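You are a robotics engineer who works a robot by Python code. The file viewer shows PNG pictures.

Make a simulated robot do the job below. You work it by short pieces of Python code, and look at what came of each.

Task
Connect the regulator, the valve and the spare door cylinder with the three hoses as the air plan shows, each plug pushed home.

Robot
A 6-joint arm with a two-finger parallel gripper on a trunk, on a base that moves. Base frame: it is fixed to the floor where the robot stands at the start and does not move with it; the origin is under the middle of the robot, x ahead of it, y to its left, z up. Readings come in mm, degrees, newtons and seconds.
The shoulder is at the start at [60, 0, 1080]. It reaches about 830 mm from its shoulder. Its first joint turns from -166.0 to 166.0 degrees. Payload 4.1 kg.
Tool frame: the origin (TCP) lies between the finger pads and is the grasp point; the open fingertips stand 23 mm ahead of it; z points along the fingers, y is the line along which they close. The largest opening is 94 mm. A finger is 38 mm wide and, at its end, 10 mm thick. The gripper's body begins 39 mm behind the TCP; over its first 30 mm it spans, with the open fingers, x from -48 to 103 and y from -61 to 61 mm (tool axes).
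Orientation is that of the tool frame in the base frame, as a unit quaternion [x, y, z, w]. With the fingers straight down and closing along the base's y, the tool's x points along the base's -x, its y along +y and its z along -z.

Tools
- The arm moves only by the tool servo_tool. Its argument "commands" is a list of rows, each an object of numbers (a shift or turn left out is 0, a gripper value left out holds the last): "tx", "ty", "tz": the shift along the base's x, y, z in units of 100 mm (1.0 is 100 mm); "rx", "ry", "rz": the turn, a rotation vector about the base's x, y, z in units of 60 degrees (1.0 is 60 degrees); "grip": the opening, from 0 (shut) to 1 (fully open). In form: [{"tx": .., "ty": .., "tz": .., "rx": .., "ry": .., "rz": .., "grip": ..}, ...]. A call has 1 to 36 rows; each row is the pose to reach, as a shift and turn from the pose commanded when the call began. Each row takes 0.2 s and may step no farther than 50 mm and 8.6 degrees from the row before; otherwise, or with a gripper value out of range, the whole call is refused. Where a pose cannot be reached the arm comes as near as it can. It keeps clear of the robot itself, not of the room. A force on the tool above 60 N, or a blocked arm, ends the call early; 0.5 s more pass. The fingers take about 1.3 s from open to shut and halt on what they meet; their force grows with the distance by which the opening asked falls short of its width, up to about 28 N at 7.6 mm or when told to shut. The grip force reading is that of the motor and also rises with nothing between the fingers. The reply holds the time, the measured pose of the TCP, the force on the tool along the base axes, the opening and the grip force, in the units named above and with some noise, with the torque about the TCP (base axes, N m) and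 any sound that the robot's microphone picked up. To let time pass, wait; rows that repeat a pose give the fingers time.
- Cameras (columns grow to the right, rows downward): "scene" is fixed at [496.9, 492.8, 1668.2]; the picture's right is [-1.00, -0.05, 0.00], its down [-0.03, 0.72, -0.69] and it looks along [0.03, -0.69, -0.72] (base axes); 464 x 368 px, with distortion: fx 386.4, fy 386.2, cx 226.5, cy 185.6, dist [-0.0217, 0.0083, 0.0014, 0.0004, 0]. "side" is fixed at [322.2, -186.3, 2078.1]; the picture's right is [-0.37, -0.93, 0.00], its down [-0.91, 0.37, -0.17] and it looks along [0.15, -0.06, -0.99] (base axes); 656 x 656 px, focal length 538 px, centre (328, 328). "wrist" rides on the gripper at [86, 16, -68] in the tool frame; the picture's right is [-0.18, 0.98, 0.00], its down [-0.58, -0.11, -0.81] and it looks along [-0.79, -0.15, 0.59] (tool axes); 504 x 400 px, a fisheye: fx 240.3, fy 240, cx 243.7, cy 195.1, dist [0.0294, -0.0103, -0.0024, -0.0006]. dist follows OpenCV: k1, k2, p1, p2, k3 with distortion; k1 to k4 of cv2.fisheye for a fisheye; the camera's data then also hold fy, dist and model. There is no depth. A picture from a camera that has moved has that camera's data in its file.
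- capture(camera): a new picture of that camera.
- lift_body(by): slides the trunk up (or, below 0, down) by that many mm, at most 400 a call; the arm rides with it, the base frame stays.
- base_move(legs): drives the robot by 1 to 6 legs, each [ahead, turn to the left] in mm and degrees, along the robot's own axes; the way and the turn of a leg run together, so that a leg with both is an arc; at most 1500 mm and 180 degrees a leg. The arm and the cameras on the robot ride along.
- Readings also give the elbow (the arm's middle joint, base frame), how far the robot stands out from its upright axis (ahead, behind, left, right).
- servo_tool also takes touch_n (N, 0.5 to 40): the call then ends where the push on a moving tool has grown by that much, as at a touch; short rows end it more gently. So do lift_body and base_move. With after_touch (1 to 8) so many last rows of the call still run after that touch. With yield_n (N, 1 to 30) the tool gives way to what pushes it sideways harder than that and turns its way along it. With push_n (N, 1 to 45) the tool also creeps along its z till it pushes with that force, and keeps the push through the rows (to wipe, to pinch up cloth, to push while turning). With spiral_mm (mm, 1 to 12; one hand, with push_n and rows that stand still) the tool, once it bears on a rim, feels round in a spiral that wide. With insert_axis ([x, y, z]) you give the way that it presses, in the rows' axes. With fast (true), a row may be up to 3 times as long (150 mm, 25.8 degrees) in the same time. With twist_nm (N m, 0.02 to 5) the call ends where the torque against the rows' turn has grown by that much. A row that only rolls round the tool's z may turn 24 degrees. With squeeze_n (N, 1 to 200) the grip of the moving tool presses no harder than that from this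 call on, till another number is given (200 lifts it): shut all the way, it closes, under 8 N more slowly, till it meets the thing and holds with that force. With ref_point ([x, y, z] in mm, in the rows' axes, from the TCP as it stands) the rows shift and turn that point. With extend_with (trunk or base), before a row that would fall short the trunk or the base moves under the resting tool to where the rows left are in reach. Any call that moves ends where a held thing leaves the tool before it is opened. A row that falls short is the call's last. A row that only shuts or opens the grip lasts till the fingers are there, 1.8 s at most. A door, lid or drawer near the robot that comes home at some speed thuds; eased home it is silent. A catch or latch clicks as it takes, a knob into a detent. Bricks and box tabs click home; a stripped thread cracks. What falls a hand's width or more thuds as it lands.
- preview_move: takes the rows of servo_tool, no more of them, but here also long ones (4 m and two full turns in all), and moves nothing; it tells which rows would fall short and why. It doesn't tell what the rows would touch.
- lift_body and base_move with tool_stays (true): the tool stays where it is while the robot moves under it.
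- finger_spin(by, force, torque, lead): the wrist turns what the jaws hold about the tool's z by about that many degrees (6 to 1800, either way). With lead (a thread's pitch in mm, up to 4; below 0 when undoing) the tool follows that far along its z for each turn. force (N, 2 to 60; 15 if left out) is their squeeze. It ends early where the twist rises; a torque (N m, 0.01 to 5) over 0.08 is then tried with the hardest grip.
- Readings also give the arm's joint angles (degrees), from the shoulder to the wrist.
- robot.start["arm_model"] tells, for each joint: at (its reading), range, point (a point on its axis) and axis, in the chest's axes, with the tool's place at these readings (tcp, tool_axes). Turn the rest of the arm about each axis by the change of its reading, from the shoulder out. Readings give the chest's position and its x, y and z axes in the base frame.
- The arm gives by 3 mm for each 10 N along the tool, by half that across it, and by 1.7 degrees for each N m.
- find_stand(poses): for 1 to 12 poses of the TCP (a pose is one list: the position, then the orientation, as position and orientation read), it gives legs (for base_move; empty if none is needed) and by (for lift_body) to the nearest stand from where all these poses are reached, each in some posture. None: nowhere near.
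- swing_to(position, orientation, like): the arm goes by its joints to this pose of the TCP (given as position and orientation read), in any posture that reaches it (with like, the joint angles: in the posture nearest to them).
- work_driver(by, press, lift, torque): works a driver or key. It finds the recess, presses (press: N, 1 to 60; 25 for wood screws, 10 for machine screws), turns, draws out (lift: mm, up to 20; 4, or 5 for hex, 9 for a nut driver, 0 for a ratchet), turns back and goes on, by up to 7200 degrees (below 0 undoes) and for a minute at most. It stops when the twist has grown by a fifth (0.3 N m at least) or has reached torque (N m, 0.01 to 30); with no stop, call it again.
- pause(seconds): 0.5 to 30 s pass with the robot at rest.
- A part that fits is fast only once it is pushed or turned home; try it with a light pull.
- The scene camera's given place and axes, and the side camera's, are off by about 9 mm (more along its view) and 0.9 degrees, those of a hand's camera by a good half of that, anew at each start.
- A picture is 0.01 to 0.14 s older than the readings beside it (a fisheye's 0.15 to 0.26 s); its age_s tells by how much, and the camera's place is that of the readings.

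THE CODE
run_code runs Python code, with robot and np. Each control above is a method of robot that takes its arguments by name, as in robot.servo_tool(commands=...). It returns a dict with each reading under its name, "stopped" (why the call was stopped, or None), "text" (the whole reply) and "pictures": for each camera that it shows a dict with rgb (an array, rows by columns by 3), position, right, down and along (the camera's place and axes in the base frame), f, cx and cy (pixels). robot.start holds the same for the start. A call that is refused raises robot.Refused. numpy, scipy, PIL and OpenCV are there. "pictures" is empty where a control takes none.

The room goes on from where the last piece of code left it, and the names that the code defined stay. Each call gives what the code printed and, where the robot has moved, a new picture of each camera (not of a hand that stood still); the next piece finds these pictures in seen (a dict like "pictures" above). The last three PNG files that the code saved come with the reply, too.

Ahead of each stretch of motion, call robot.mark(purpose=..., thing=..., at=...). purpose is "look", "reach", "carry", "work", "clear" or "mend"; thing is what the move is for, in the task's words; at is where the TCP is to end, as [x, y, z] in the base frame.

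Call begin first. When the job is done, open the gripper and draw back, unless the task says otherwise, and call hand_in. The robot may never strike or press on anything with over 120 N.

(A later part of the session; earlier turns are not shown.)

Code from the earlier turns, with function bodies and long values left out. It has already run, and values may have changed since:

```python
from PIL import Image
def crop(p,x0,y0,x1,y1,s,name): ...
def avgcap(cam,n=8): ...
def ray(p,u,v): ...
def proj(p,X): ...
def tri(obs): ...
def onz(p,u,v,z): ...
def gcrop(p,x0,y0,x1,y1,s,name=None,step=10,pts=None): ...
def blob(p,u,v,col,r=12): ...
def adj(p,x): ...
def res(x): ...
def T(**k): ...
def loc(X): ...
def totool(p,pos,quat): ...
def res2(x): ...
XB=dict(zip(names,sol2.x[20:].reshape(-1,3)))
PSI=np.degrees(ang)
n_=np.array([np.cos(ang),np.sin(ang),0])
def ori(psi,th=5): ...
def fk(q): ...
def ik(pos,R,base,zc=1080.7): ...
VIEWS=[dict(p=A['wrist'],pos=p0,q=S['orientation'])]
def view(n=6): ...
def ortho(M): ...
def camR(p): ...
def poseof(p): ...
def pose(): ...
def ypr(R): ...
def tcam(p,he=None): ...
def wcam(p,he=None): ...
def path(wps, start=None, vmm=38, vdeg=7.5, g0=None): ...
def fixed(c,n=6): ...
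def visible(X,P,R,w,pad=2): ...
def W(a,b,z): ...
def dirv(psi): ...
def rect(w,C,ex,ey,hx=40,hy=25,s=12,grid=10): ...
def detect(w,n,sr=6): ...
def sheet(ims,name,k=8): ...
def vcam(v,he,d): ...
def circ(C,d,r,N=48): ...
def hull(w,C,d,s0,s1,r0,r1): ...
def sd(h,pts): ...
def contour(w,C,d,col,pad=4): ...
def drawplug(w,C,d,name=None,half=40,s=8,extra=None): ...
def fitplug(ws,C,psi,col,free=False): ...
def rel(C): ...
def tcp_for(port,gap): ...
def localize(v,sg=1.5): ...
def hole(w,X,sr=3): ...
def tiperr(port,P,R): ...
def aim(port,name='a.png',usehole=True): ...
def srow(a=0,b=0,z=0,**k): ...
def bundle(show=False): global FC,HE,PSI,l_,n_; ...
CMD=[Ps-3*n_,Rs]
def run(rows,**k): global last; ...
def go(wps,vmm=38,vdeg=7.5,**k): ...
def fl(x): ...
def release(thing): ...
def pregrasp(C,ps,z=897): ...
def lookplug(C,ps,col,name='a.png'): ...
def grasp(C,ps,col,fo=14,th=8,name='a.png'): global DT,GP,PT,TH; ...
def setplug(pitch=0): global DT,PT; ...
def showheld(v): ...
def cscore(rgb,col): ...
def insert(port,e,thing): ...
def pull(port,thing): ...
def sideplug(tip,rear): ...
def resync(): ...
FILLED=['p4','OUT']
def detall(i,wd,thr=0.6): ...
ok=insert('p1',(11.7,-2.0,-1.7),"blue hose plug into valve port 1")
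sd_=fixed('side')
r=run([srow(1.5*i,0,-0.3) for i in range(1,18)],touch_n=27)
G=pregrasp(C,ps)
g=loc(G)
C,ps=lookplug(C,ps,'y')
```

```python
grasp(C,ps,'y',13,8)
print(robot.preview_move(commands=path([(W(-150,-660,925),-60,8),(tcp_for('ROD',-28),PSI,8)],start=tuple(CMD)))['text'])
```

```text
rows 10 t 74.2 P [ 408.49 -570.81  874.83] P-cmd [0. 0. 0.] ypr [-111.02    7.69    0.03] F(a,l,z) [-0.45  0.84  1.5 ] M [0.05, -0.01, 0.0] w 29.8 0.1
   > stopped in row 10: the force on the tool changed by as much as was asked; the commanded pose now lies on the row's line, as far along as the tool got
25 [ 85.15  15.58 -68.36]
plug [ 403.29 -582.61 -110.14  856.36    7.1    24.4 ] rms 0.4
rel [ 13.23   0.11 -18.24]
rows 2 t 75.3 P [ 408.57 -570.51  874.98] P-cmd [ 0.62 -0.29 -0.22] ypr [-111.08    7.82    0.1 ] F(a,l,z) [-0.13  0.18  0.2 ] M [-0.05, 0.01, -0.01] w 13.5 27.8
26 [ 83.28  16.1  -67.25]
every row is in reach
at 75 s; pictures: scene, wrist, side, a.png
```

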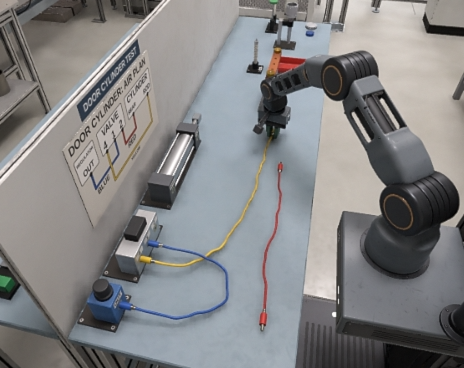

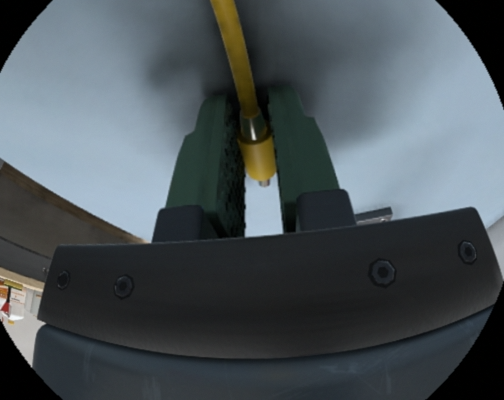

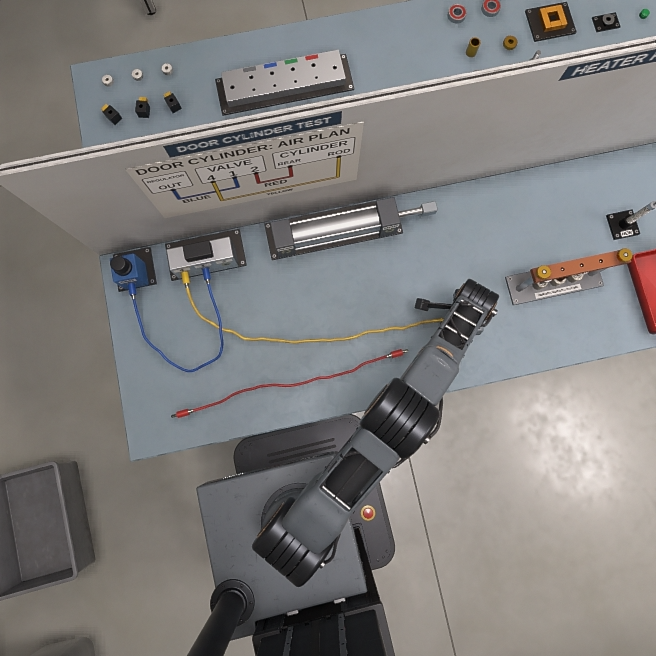

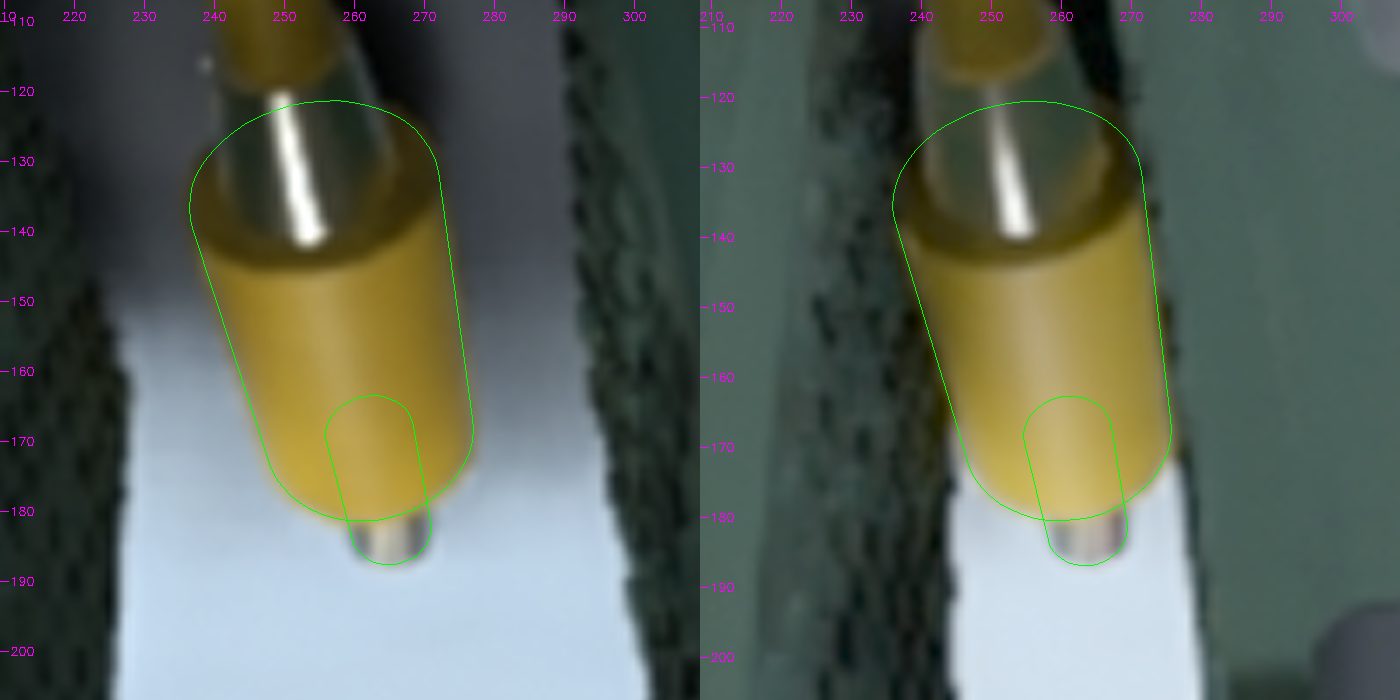

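```python
GP=np.array([13.3,-0.05,-18.8]);TH=7.8;setplug()
E=tcp_for('ROD',16);print(loc(E));g=loc(CMD[0])
robot.mark(purpose="carry",thing="yellow hose plug to the cylinder's ROD port",at=fl(E))
go([(W(g[0]+8,g[1]+5,900),-106,TH),(W(-150,-670,930),-62,TH),(W(-85,-605,917),PSI-4,TH),(E,PSI,TH)],vmm=28,vdeg=7)
e=aim('ROD')
w=localize(VIEWS[-1])[2];gcrop(w,0,0,504,300,3,'b.png',step=50,pts=proj(w,[XB[n] for n in ['REAR','ROD','cFL','cBL']]))
```

```text
[ -54.5  -599.89  912.34]
rows 17 t 79.2 P [ 608.52 -479.13  913.2 ] P-cmd [ 0.46 -0.52  0.86] ypr [-10.     7.8   -0.14] F(a,l,z) [-0.2  -0.03 -0.2 ] M [0.0, -0.01, -0.01] w 13.5 28.1
27 [ 85.54  16.48 -67.65]
hole 0.96 [-0.31 -1.77 -0.8 ]
loc ['ROD'] [ 0.63  1.64  0.58  0.01 -0.01  0.02] max px 0.05
port - tip (a,l,z) [15.02 -1.33 -1.24] plug yaw,pitch off [-0.16  0.01]
loc ['ROD'] [ 0.63  1.64  0.58  0.01 -0.01  0.02] max px 0.05
at 79 s; pictures: scene, wrist, side, a.png, b.png
```

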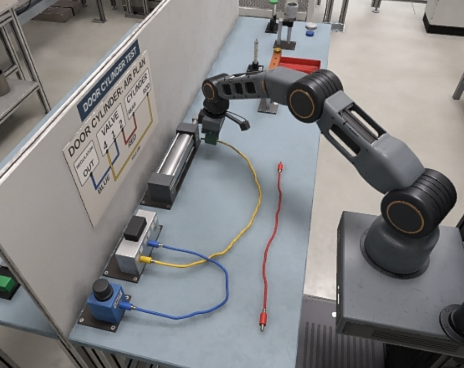

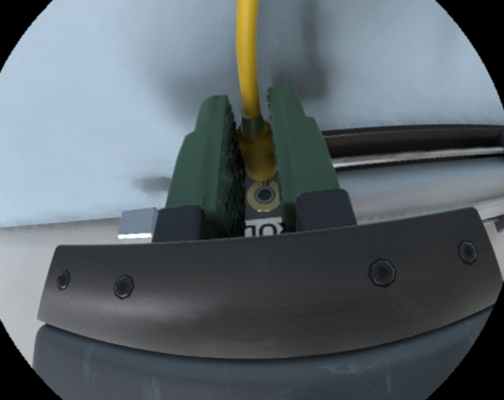

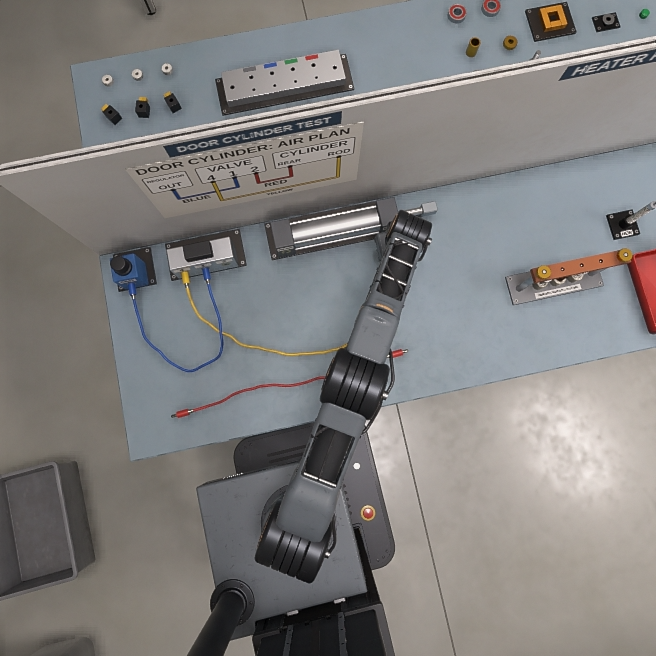

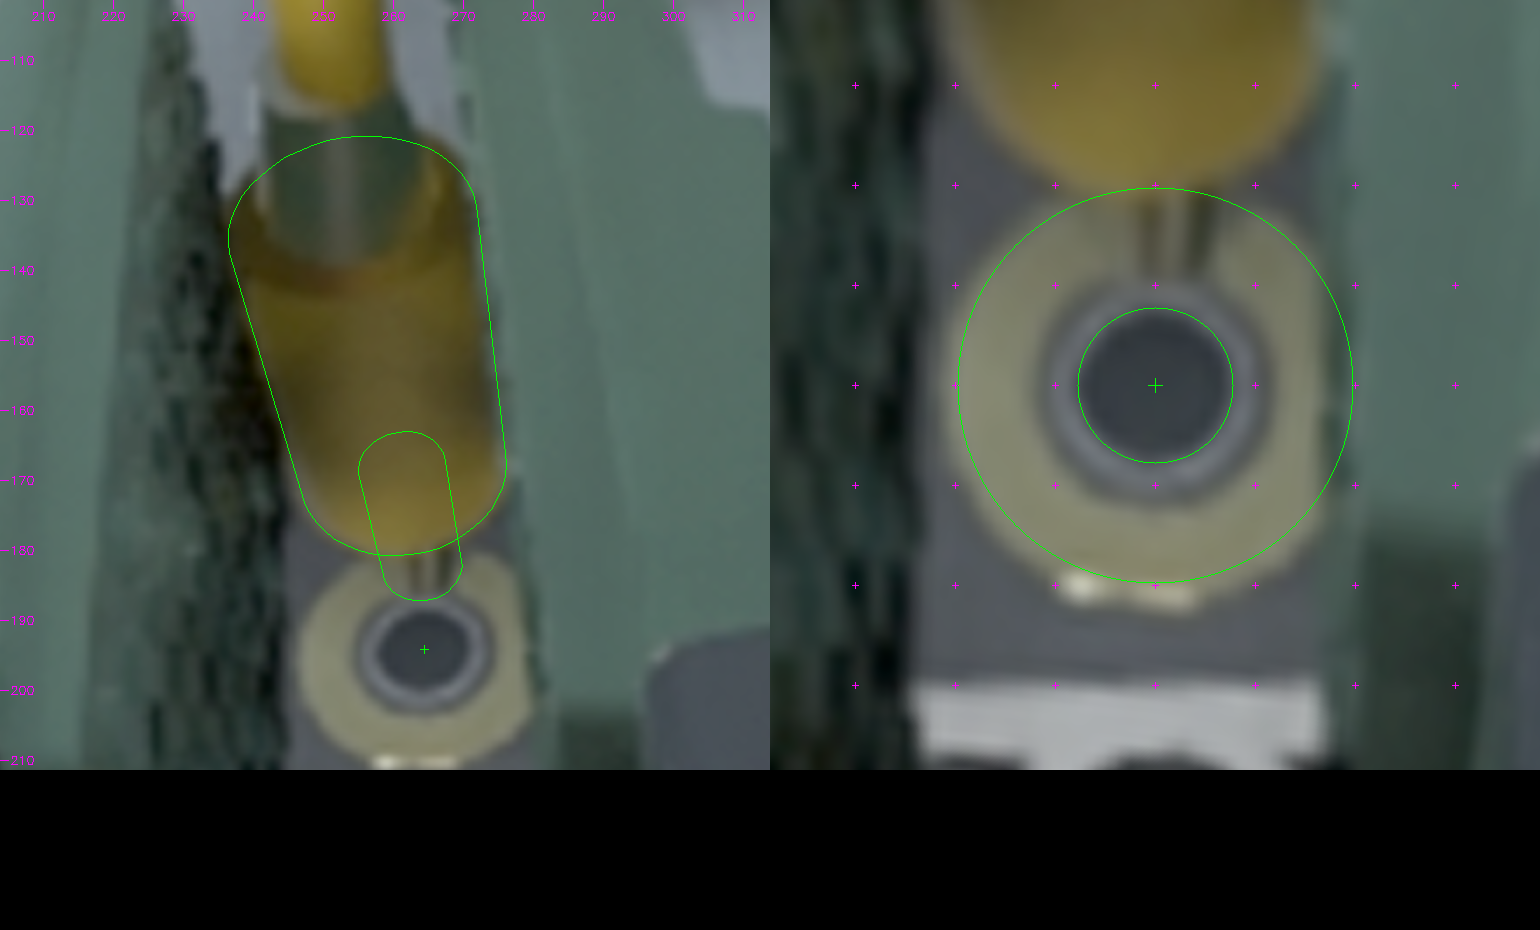

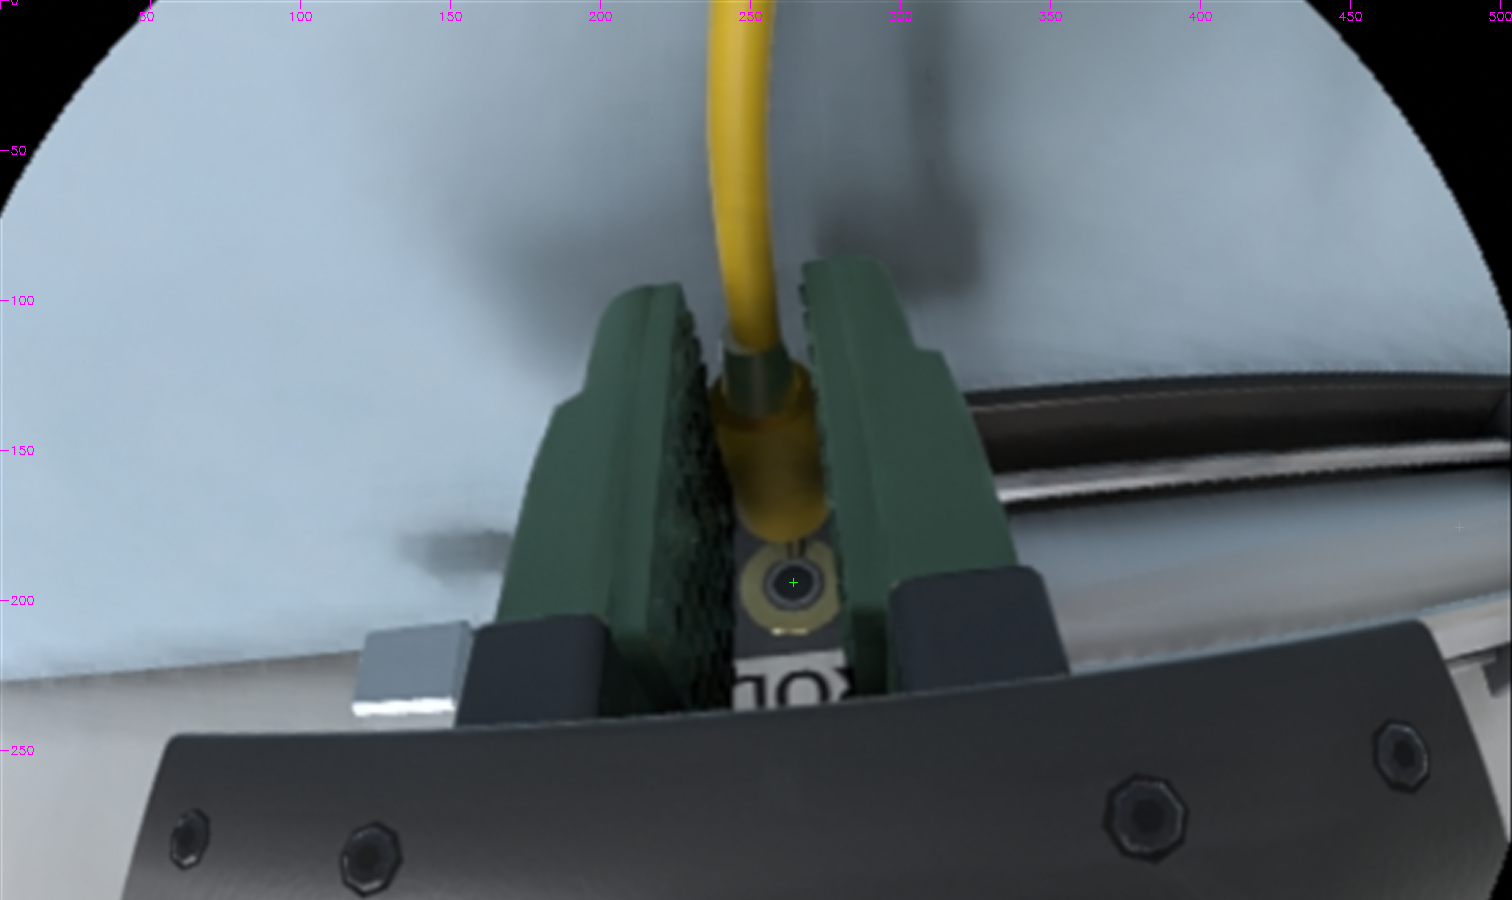

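```python
def insert(port,e,thing):
    robot.mark(purpose="work",thing=thing,at=fl(tcp_for(port,-12.5)))
    a=e[0];rows=[srow(a*0.2,e[1]*.7,e[2]*.7),srow(a*0.5,e[1],e[2])]+[srow(a+x,e[1],e[2]) for x in(-3.5,-1.5,0.3,2.0)]
    r=run(rows,touch_n=8);F=np.array(r['contact_force'])
    if r['stopped'] or np.linalg.norm(F)>4.5: print('NOT FREE');return False
    r=run([srow(1.5*i) for i in range(1,19)],touch_n=27)
    return 'snap' in r['text']
ok=insert('ROD',(15,-1.3,-0.8),"yellow hose plug into the cylinder's ROD port");print(ok)
if ok: pull('ROD',"light pull on the yellow plug in the ROD port")
v=view();Image.fromarray(np.hstack([showheld(v),showheld(VIEWS[11])])).save('a.png')
```

```text
rows 6 t 80.7 P [ 622.79 -482.98  912.66] P-cmd [-1.79 -0.18  1.12] ypr [-10.     7.95  -0.13] F(a,l,z) [-1.1  -0.09  2.5 ] M [-0.03, -0.11, -0.03] w 13.5 27.8
rows 18 t 84.3 P [ 634.77 -486.29  912.47] P-cmd [0. 0. 0.] ypr [-10.05   7.14  -0.27] F(a,l,z) [-9.15 -0.47  2.  ] M [-0.03, 0.04, -0.09] w 13.5 28.2
   > heard: snap
   > stopped in row 15: the force on the tool changed by as much as was asked; the commanded pose now lies on the row's line, as far along as the tool got
True
rows 3 t 85.2 P [ 634.53 -485.62  912.79] P-cmd [2.91 0.12 0.33] ypr [-10.35   8.5   -0.33] F(a,l,z) [ 9.61 -3.31  2.7 ] M [-0.11, -0.23, -0.09] w 13.5 27.8
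28 [ 84.95  15.02 -68.17]
at 85 s; pictures: scene, wrist, side, a.png
```

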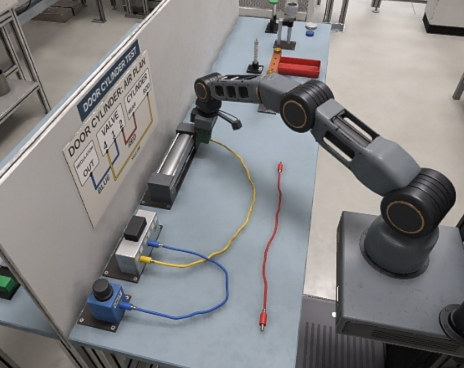

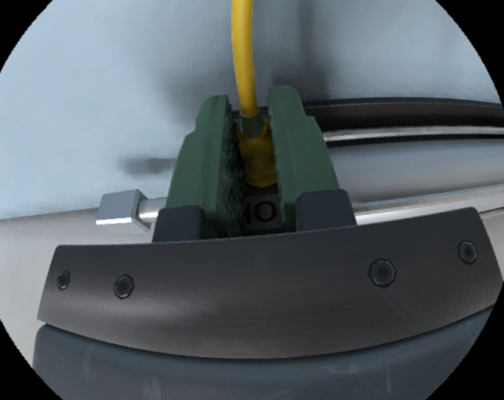

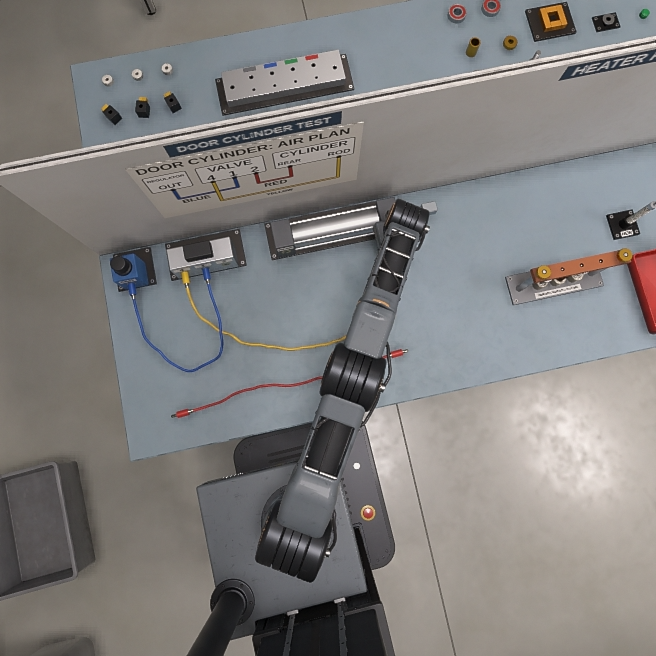

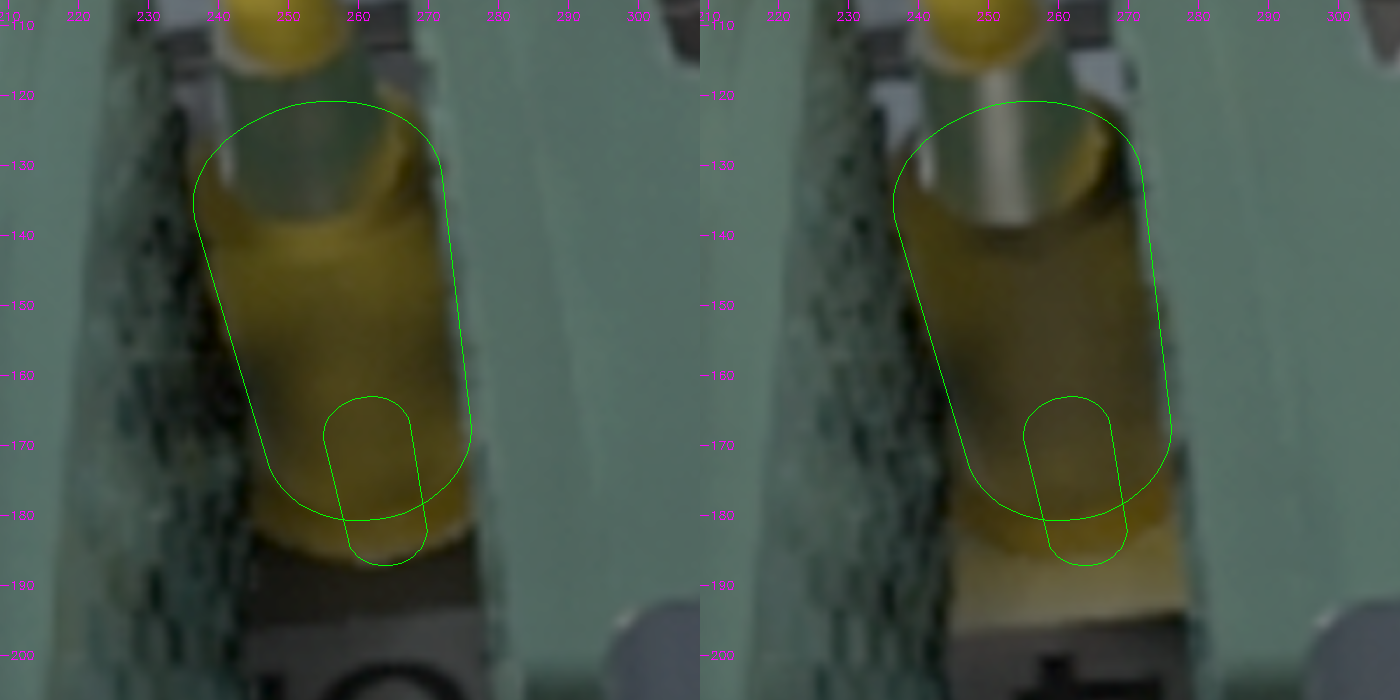

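```python
FILLED.append('ROD')
C,ps=sideplug((407.6,350.2),(386,355.8));C=C-4*n_
release("yellow hose plug in the ROD port");resync()
G=pregrasp(C,ps);g=loc(G)
robot.mark(purpose="reach",thing="red hose, right plug",at=fl(pregrasp(C,ps,875)))
go([(W(-85,-588,955),-24,8),(W(g[0]+22,g[1]-2,922),ps+6,8),(G,ps,8)])
C,ps=lookplug(C,ps,'r')
```

```text
[ 395.68 -397.1   856.36] [-277.69 -555.89  856.36] -97.39083758216037
rows 5 t 87.1 P [ 624.29 -483.37  942.48] P-cmd [0.55 1.   0.01] ypr [-9.92  7.83  0.11] F(a,l,z) [ 0.07 -0.39 -0.2 ] M [-0.03, 0.01, 0.05] w 29.5 0.1
rows 13 t 90.2 P [ 391.31 -384.63  896.11] P-cmd [-2.16 -1.6  -0.89] ypr [-97.3    7.93  -0.2 ] F(a,l,z) [-0.07  0.39 -0.6 ] M [-0.03, 0.01, -0.01] w 29.5 0.0
29 [ 85.45  17.07 -67.45]
plug [ 391.49 -395.67  -97.17  856.36    7.1    24.4 ] rms 0.67
rel [ 11.86   0.63 -40.2 ] loc [-282.06 -555.2   856.36]
at 90 s; pictures: scene, wrist, side, a.png
```

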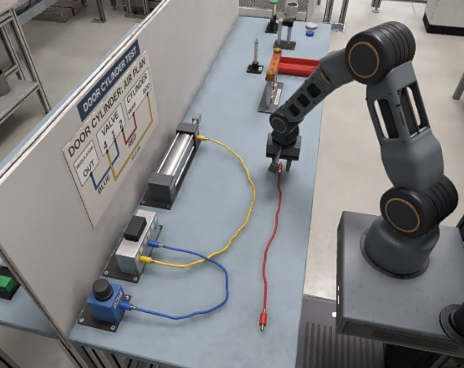

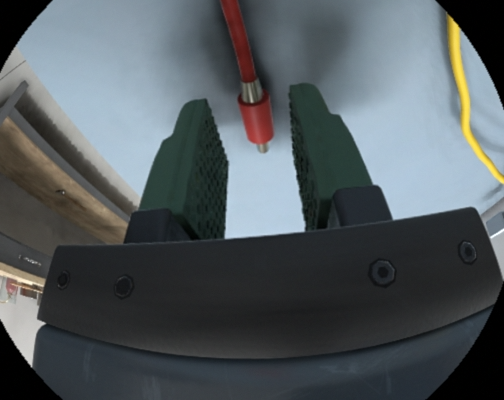

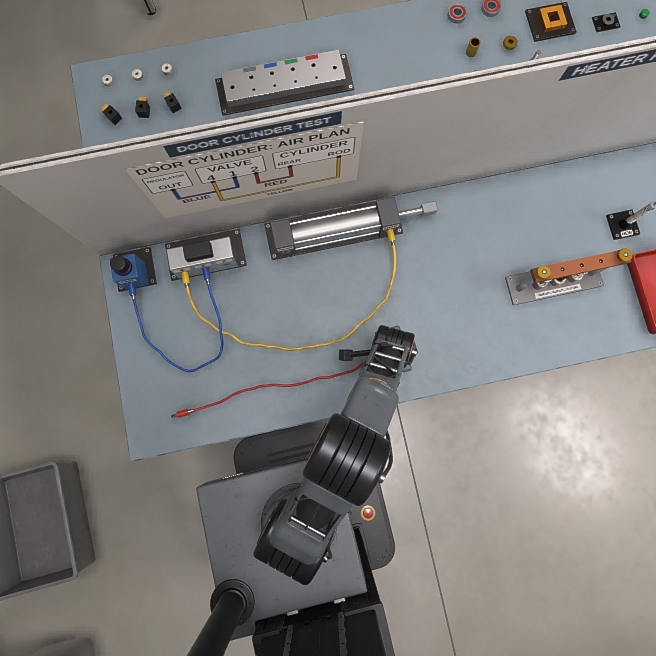

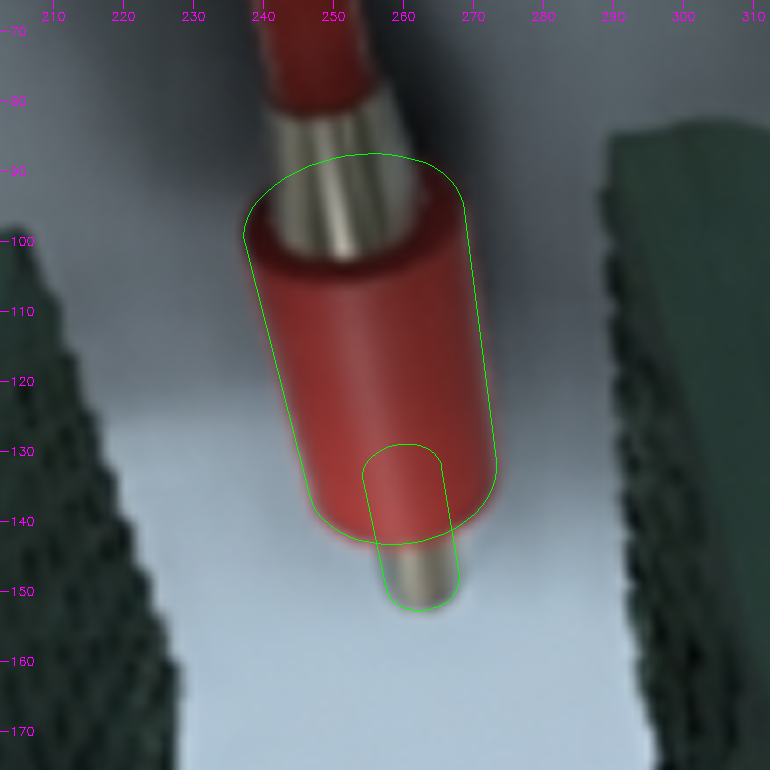

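```python
grasp(C,ps,'r',12.5,8)
```

```text
rows 10 t 92.3 P [ 391.28 -380.83  875.85] P-cmd [0. 0. 0.] ypr [-97.22   7.88  -0.12] F(a,l,z) [-0.81 -0.04  0.4 ] M [-0.01, 0.01, 0.03] w 29.4 0.1
   > stopped in row 8: the force on the tool changed by as much as was asked; the commanded pose now lies on the row's line, as far along as the tool got
30 [ 85.67  16.6  -68.93]
plug [ 394.06 -399.17  -96.92  856.36    7.1    24.4 ] rms 0.63
rel [ 15.65   2.99 -18.24]
rows 2 t 93.2 P [ 392.23 -382.29  876.5 ] P-cmd [-0.82  0.98  1.3 ] ypr [-97.17   7.98  -0.18] F(a,l,z) [-0.31  0.05  0.  ] M [-0.01, -0.01, 0.03] w 13.3 27.6
31 [ 85.18  15.39 -66.94]
at 93 s; pictures: scene, wrist, side, a.png
```

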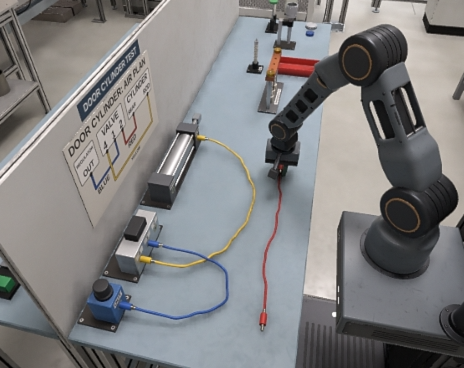

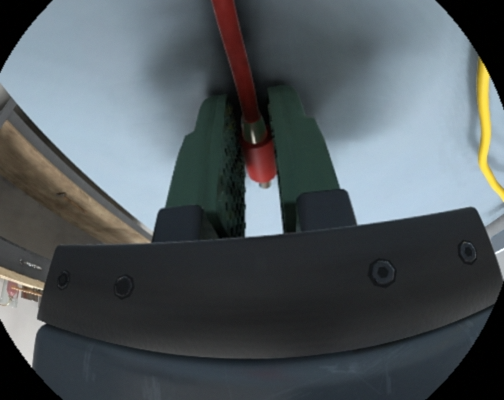

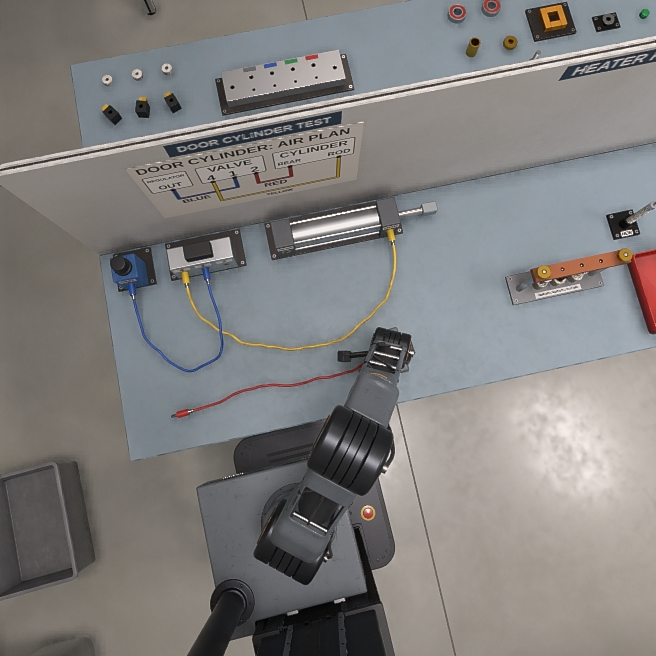

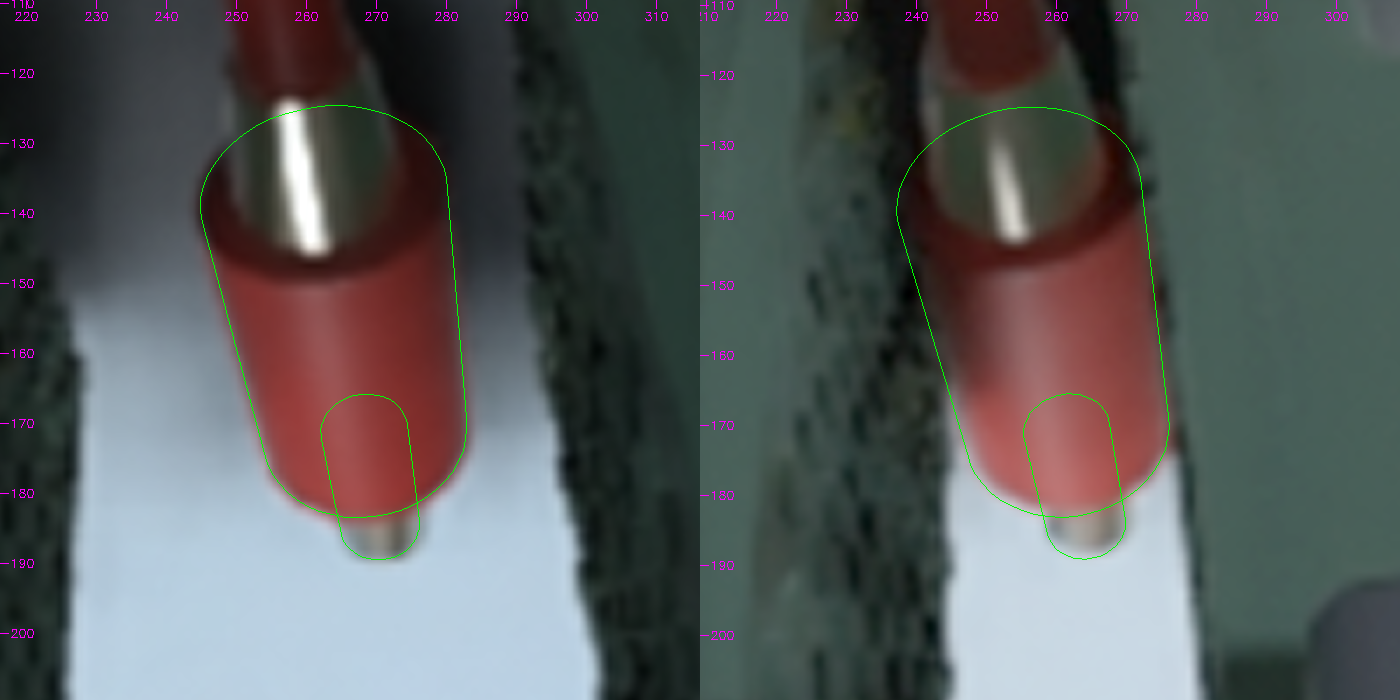

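```python
GP=np.array([15.5,0.0,-19.2]);TH=8;setplug()
E=tcp_for('REAR',14);print(loc(E));g=loc(CMD[0])
robot.mark(purpose="carry",thing="red hose plug to the cylinder's REAR port",at=fl(E))
go([(W(g[0]+8,g[1]+4,905),-93,TH),(W(-175,-475,940),-55,TH),(W(-88,-372,920),PSI-5,TH),(E,PSI,TH)],vmm=30,vdeg=7)
e=aim('REAR')
```

```text
[ -54.75 -357.36  912.82]
rows 15 t 96.7 P [ 646.32 -238.13  915.12] P-cmd [-2.96  1.48  2.3 ] ypr [-9.99  8.12 -0.2 ] F(a,l,z) [-0.27  0.36 -0.1 ] M [0.01, 0.01, -0.05] w 13.3 28.0
32 [ 83.8   16.36 -66.95]
loc ['p2', 'vFR'] [ 1.13  0.   -0.05  0.09  0.05 -0.08] max px 0.62
hole 0.78 [-0.1  -0.59 -0.7 ]
loc ['p2', 'vFR', 'REAR'] [ 1.97  0.36  0.11 -0.04  0.08 -0.  ] max px 0.76
port - tip (a,l,z) [14.2  -1.6  -1.63] plug yaw,pitch off [-0.13 -0.03]
at 97 s; pictures: scene, wrist, side, a.png
```

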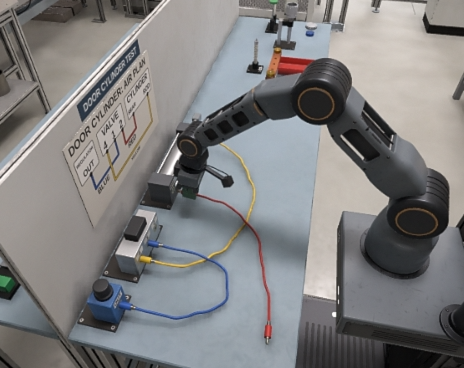

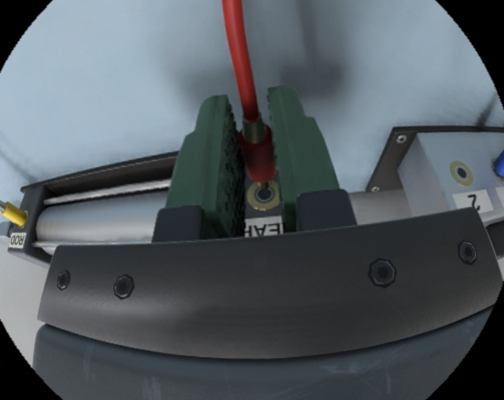

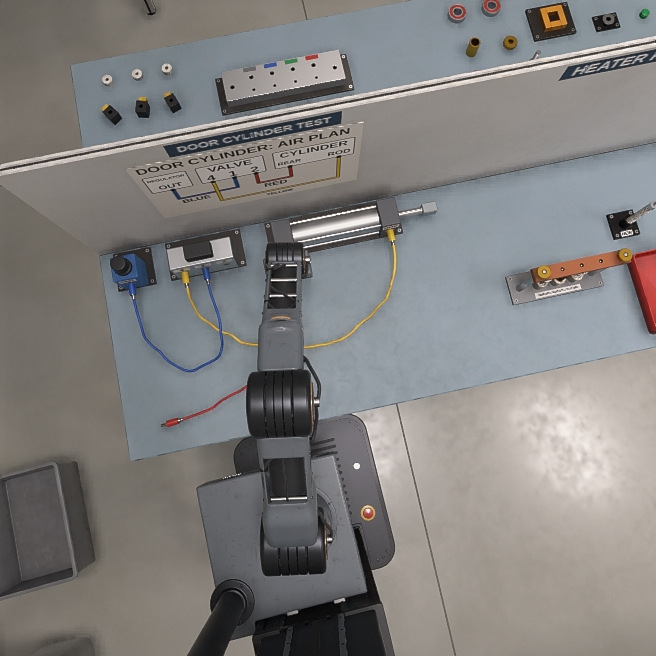

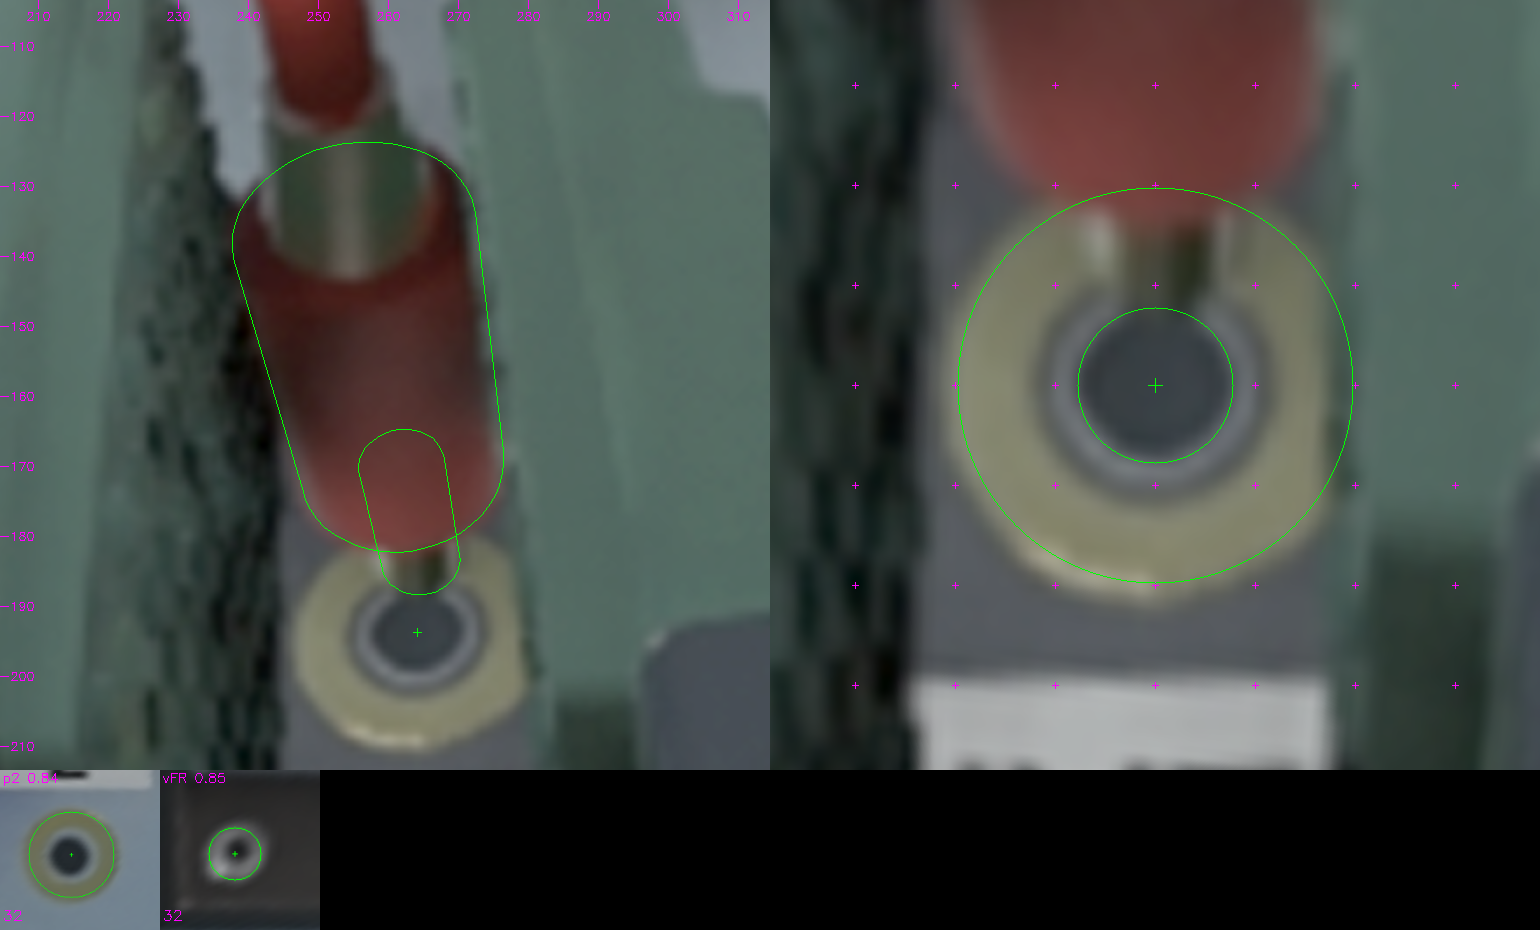

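```python
ok=insert('REAR',(14.6,-1.7,-1.7),"red hose plug into the cylinder's REAR port");print(ok)
if ok: pull('REAR',"light pull on the red plug in the REAR port")
e=aim('REAR',usehole=False)
sd_=fixed('side');gcrop(sd_,130,380,240,460,10,'b.png')
```

```text
rows 6 t 98.5 P [ 662.24 -242.88  914.49] P-cmd [-3.1   1.25  3.37] ypr [-9.96  8.03 -0.16] F(a,l,z) [-2.13  1.15  2.5 ] M [0.06, -0.07, 0.05] w 13.3 28.7
rows 18 t 102.3 P [ 673.6  -244.92  913.75] P-cmd [0. 0. 0.] ypr [-10.     7.07   0.2 ] F(a,l,z) [-6.73  1.37  1.9 ] M [0.01, 0.14, -0.03] w 13.3 28.5
   > heard: snap
   > stopped in row 16: the force on the tool changed by as much as was asked; the commanded pose now lies on the row's line, as far along as the tool got
True
rows 3 t 103.0 P [ 673.75 -245.36  912.93] P-cmd [ 3.3  -0.99 -0.82] ypr [-10.1    8.06  -0.29] F(a,l,z) [ 7.16 -0.89 -2.3 ] M [-0.01, -0.09, -0.04] w 13.3 28.1
33 [ 84.58  16.07 -68.57]
loc ['p2', 'vFR'] [ 0.4   1.05 -0.21  0.12  0.09 -0.07] max px 0.68
loc ['p2', 'vFR'] [ 0.4   1.05 -0.21  0.12  0.09 -0.07] max px 0.68
port - tip (a,l,z) [-11.75   0.69  -0.1 ] plug yaw,pitch off [-0.36 -0.04]
at 103 s; pictures: scene, wrist, side, a.png, b.png
```

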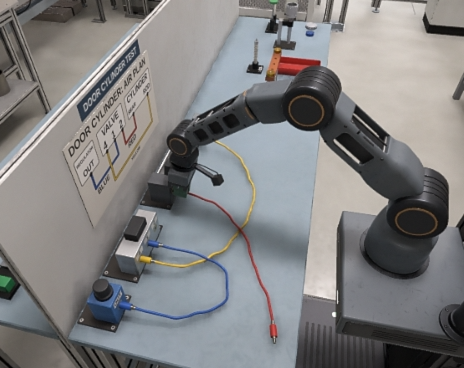

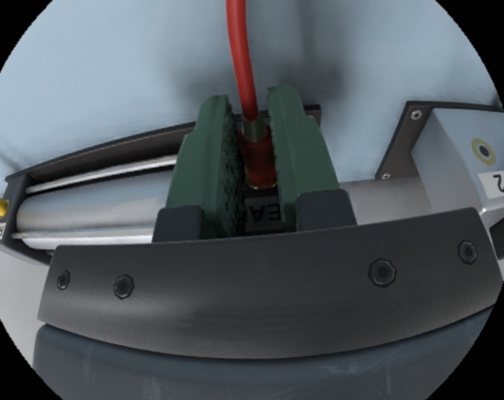

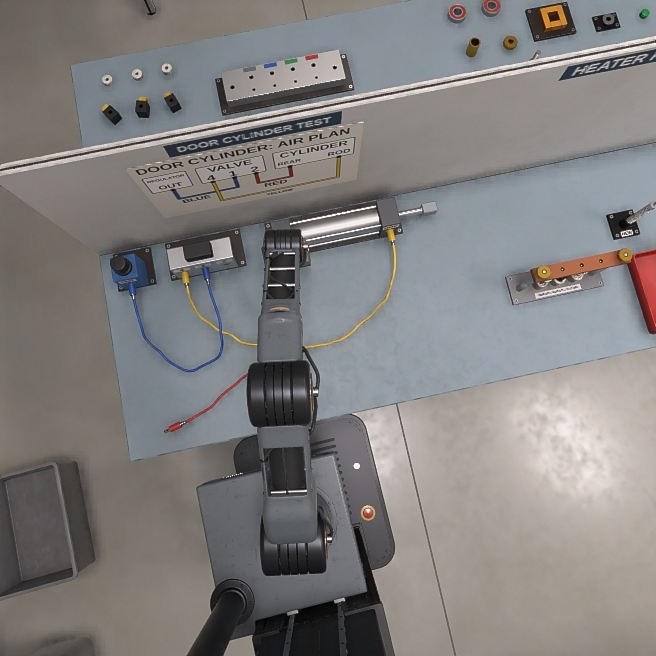

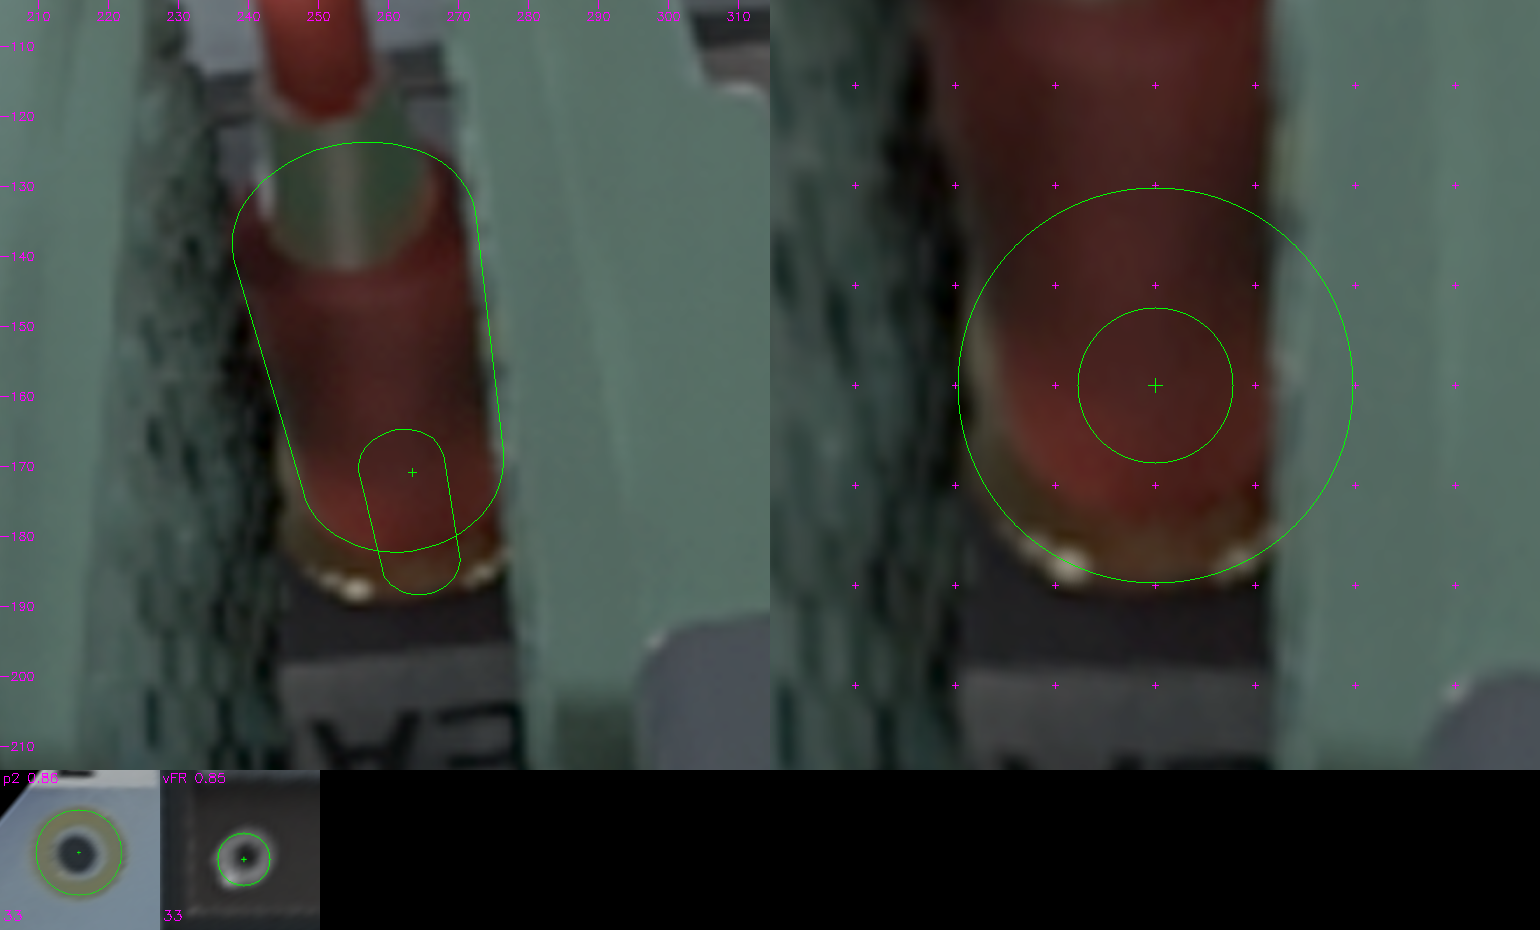

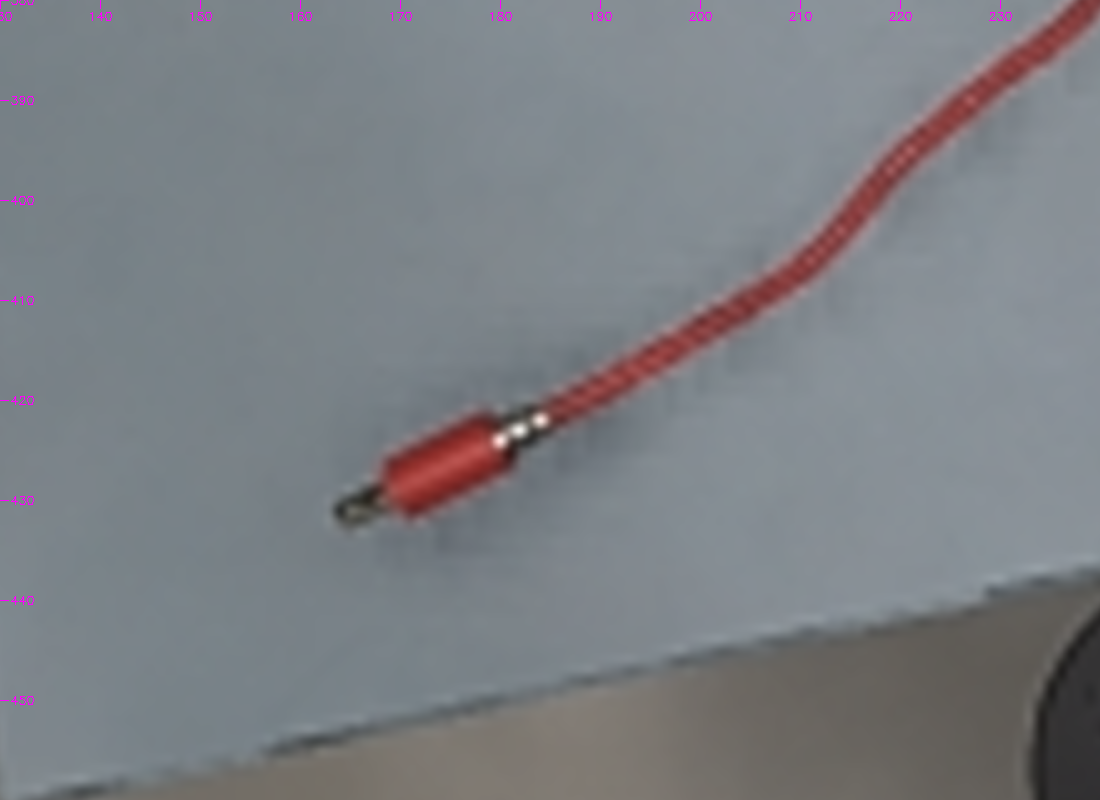

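```python
FILLED.append('REAR')
C,ps=sideplug((163.4,431.7),(185,421.8))
release("red hose plug in the REAR port");resync()
print(blob(fixed('side'),175,426,'r',8))
G=pregrasp(C,ps);g=loc(G)
wps=[(W(-85,-320,958),5,8),(W(g[0]+22,g[1]-26,925),ps-6,8),(G,ps,8)]
t=robot.preview_move(commands=path(wps+[(pregrasp(C,ps,872),ps,8)],start=tuple(CMD)))['text'];print(t)
if 'every row' in t:
    robot.mark(purpose="reach",thing="red hose, free plug",at=fl(pregrasp(C,ps,875)))
    go(wps)
    C,ps=lookplug(C,ps,'r')
```

```text
[428.81 125.12 856.36] [-334.34  -35.69  856.36] 92.80735845188237
rows 5 t 104.5 P [ 659.89 -242.72  941.54] P-cmd [-2.68  0.29 -2.21] ypr [-9.52  8.13 -0.29] F(a,l,z) [-0.67 -0.22 -0.9 ] M [0.01, 0.0, -0.03] w 29.4 0.0
(array([174.4, 426.6]), np.int32(69))
every row is in reach
rows 16 t 108.1 P [431.75 110.54 899.07] P-cmd [ 2.28 -1.1   2.07] ypr [92.51  7.7   0.14] F(a,l,z) [ 0.43 -0.13  0.3 ] M [0.0, 0.01, -0.01] w 29.4 0.1
34 [ 85.3   15.89 -67.94]
plug [425.45 127.57  94.16 856.36   7.1   24.4 ] rms 0.44
rel [ 16.71   4.34 -41.68] loc [-338.06  -33.85  856.36]
at 108 s; pictures: scene, wrist, side, a.png
```

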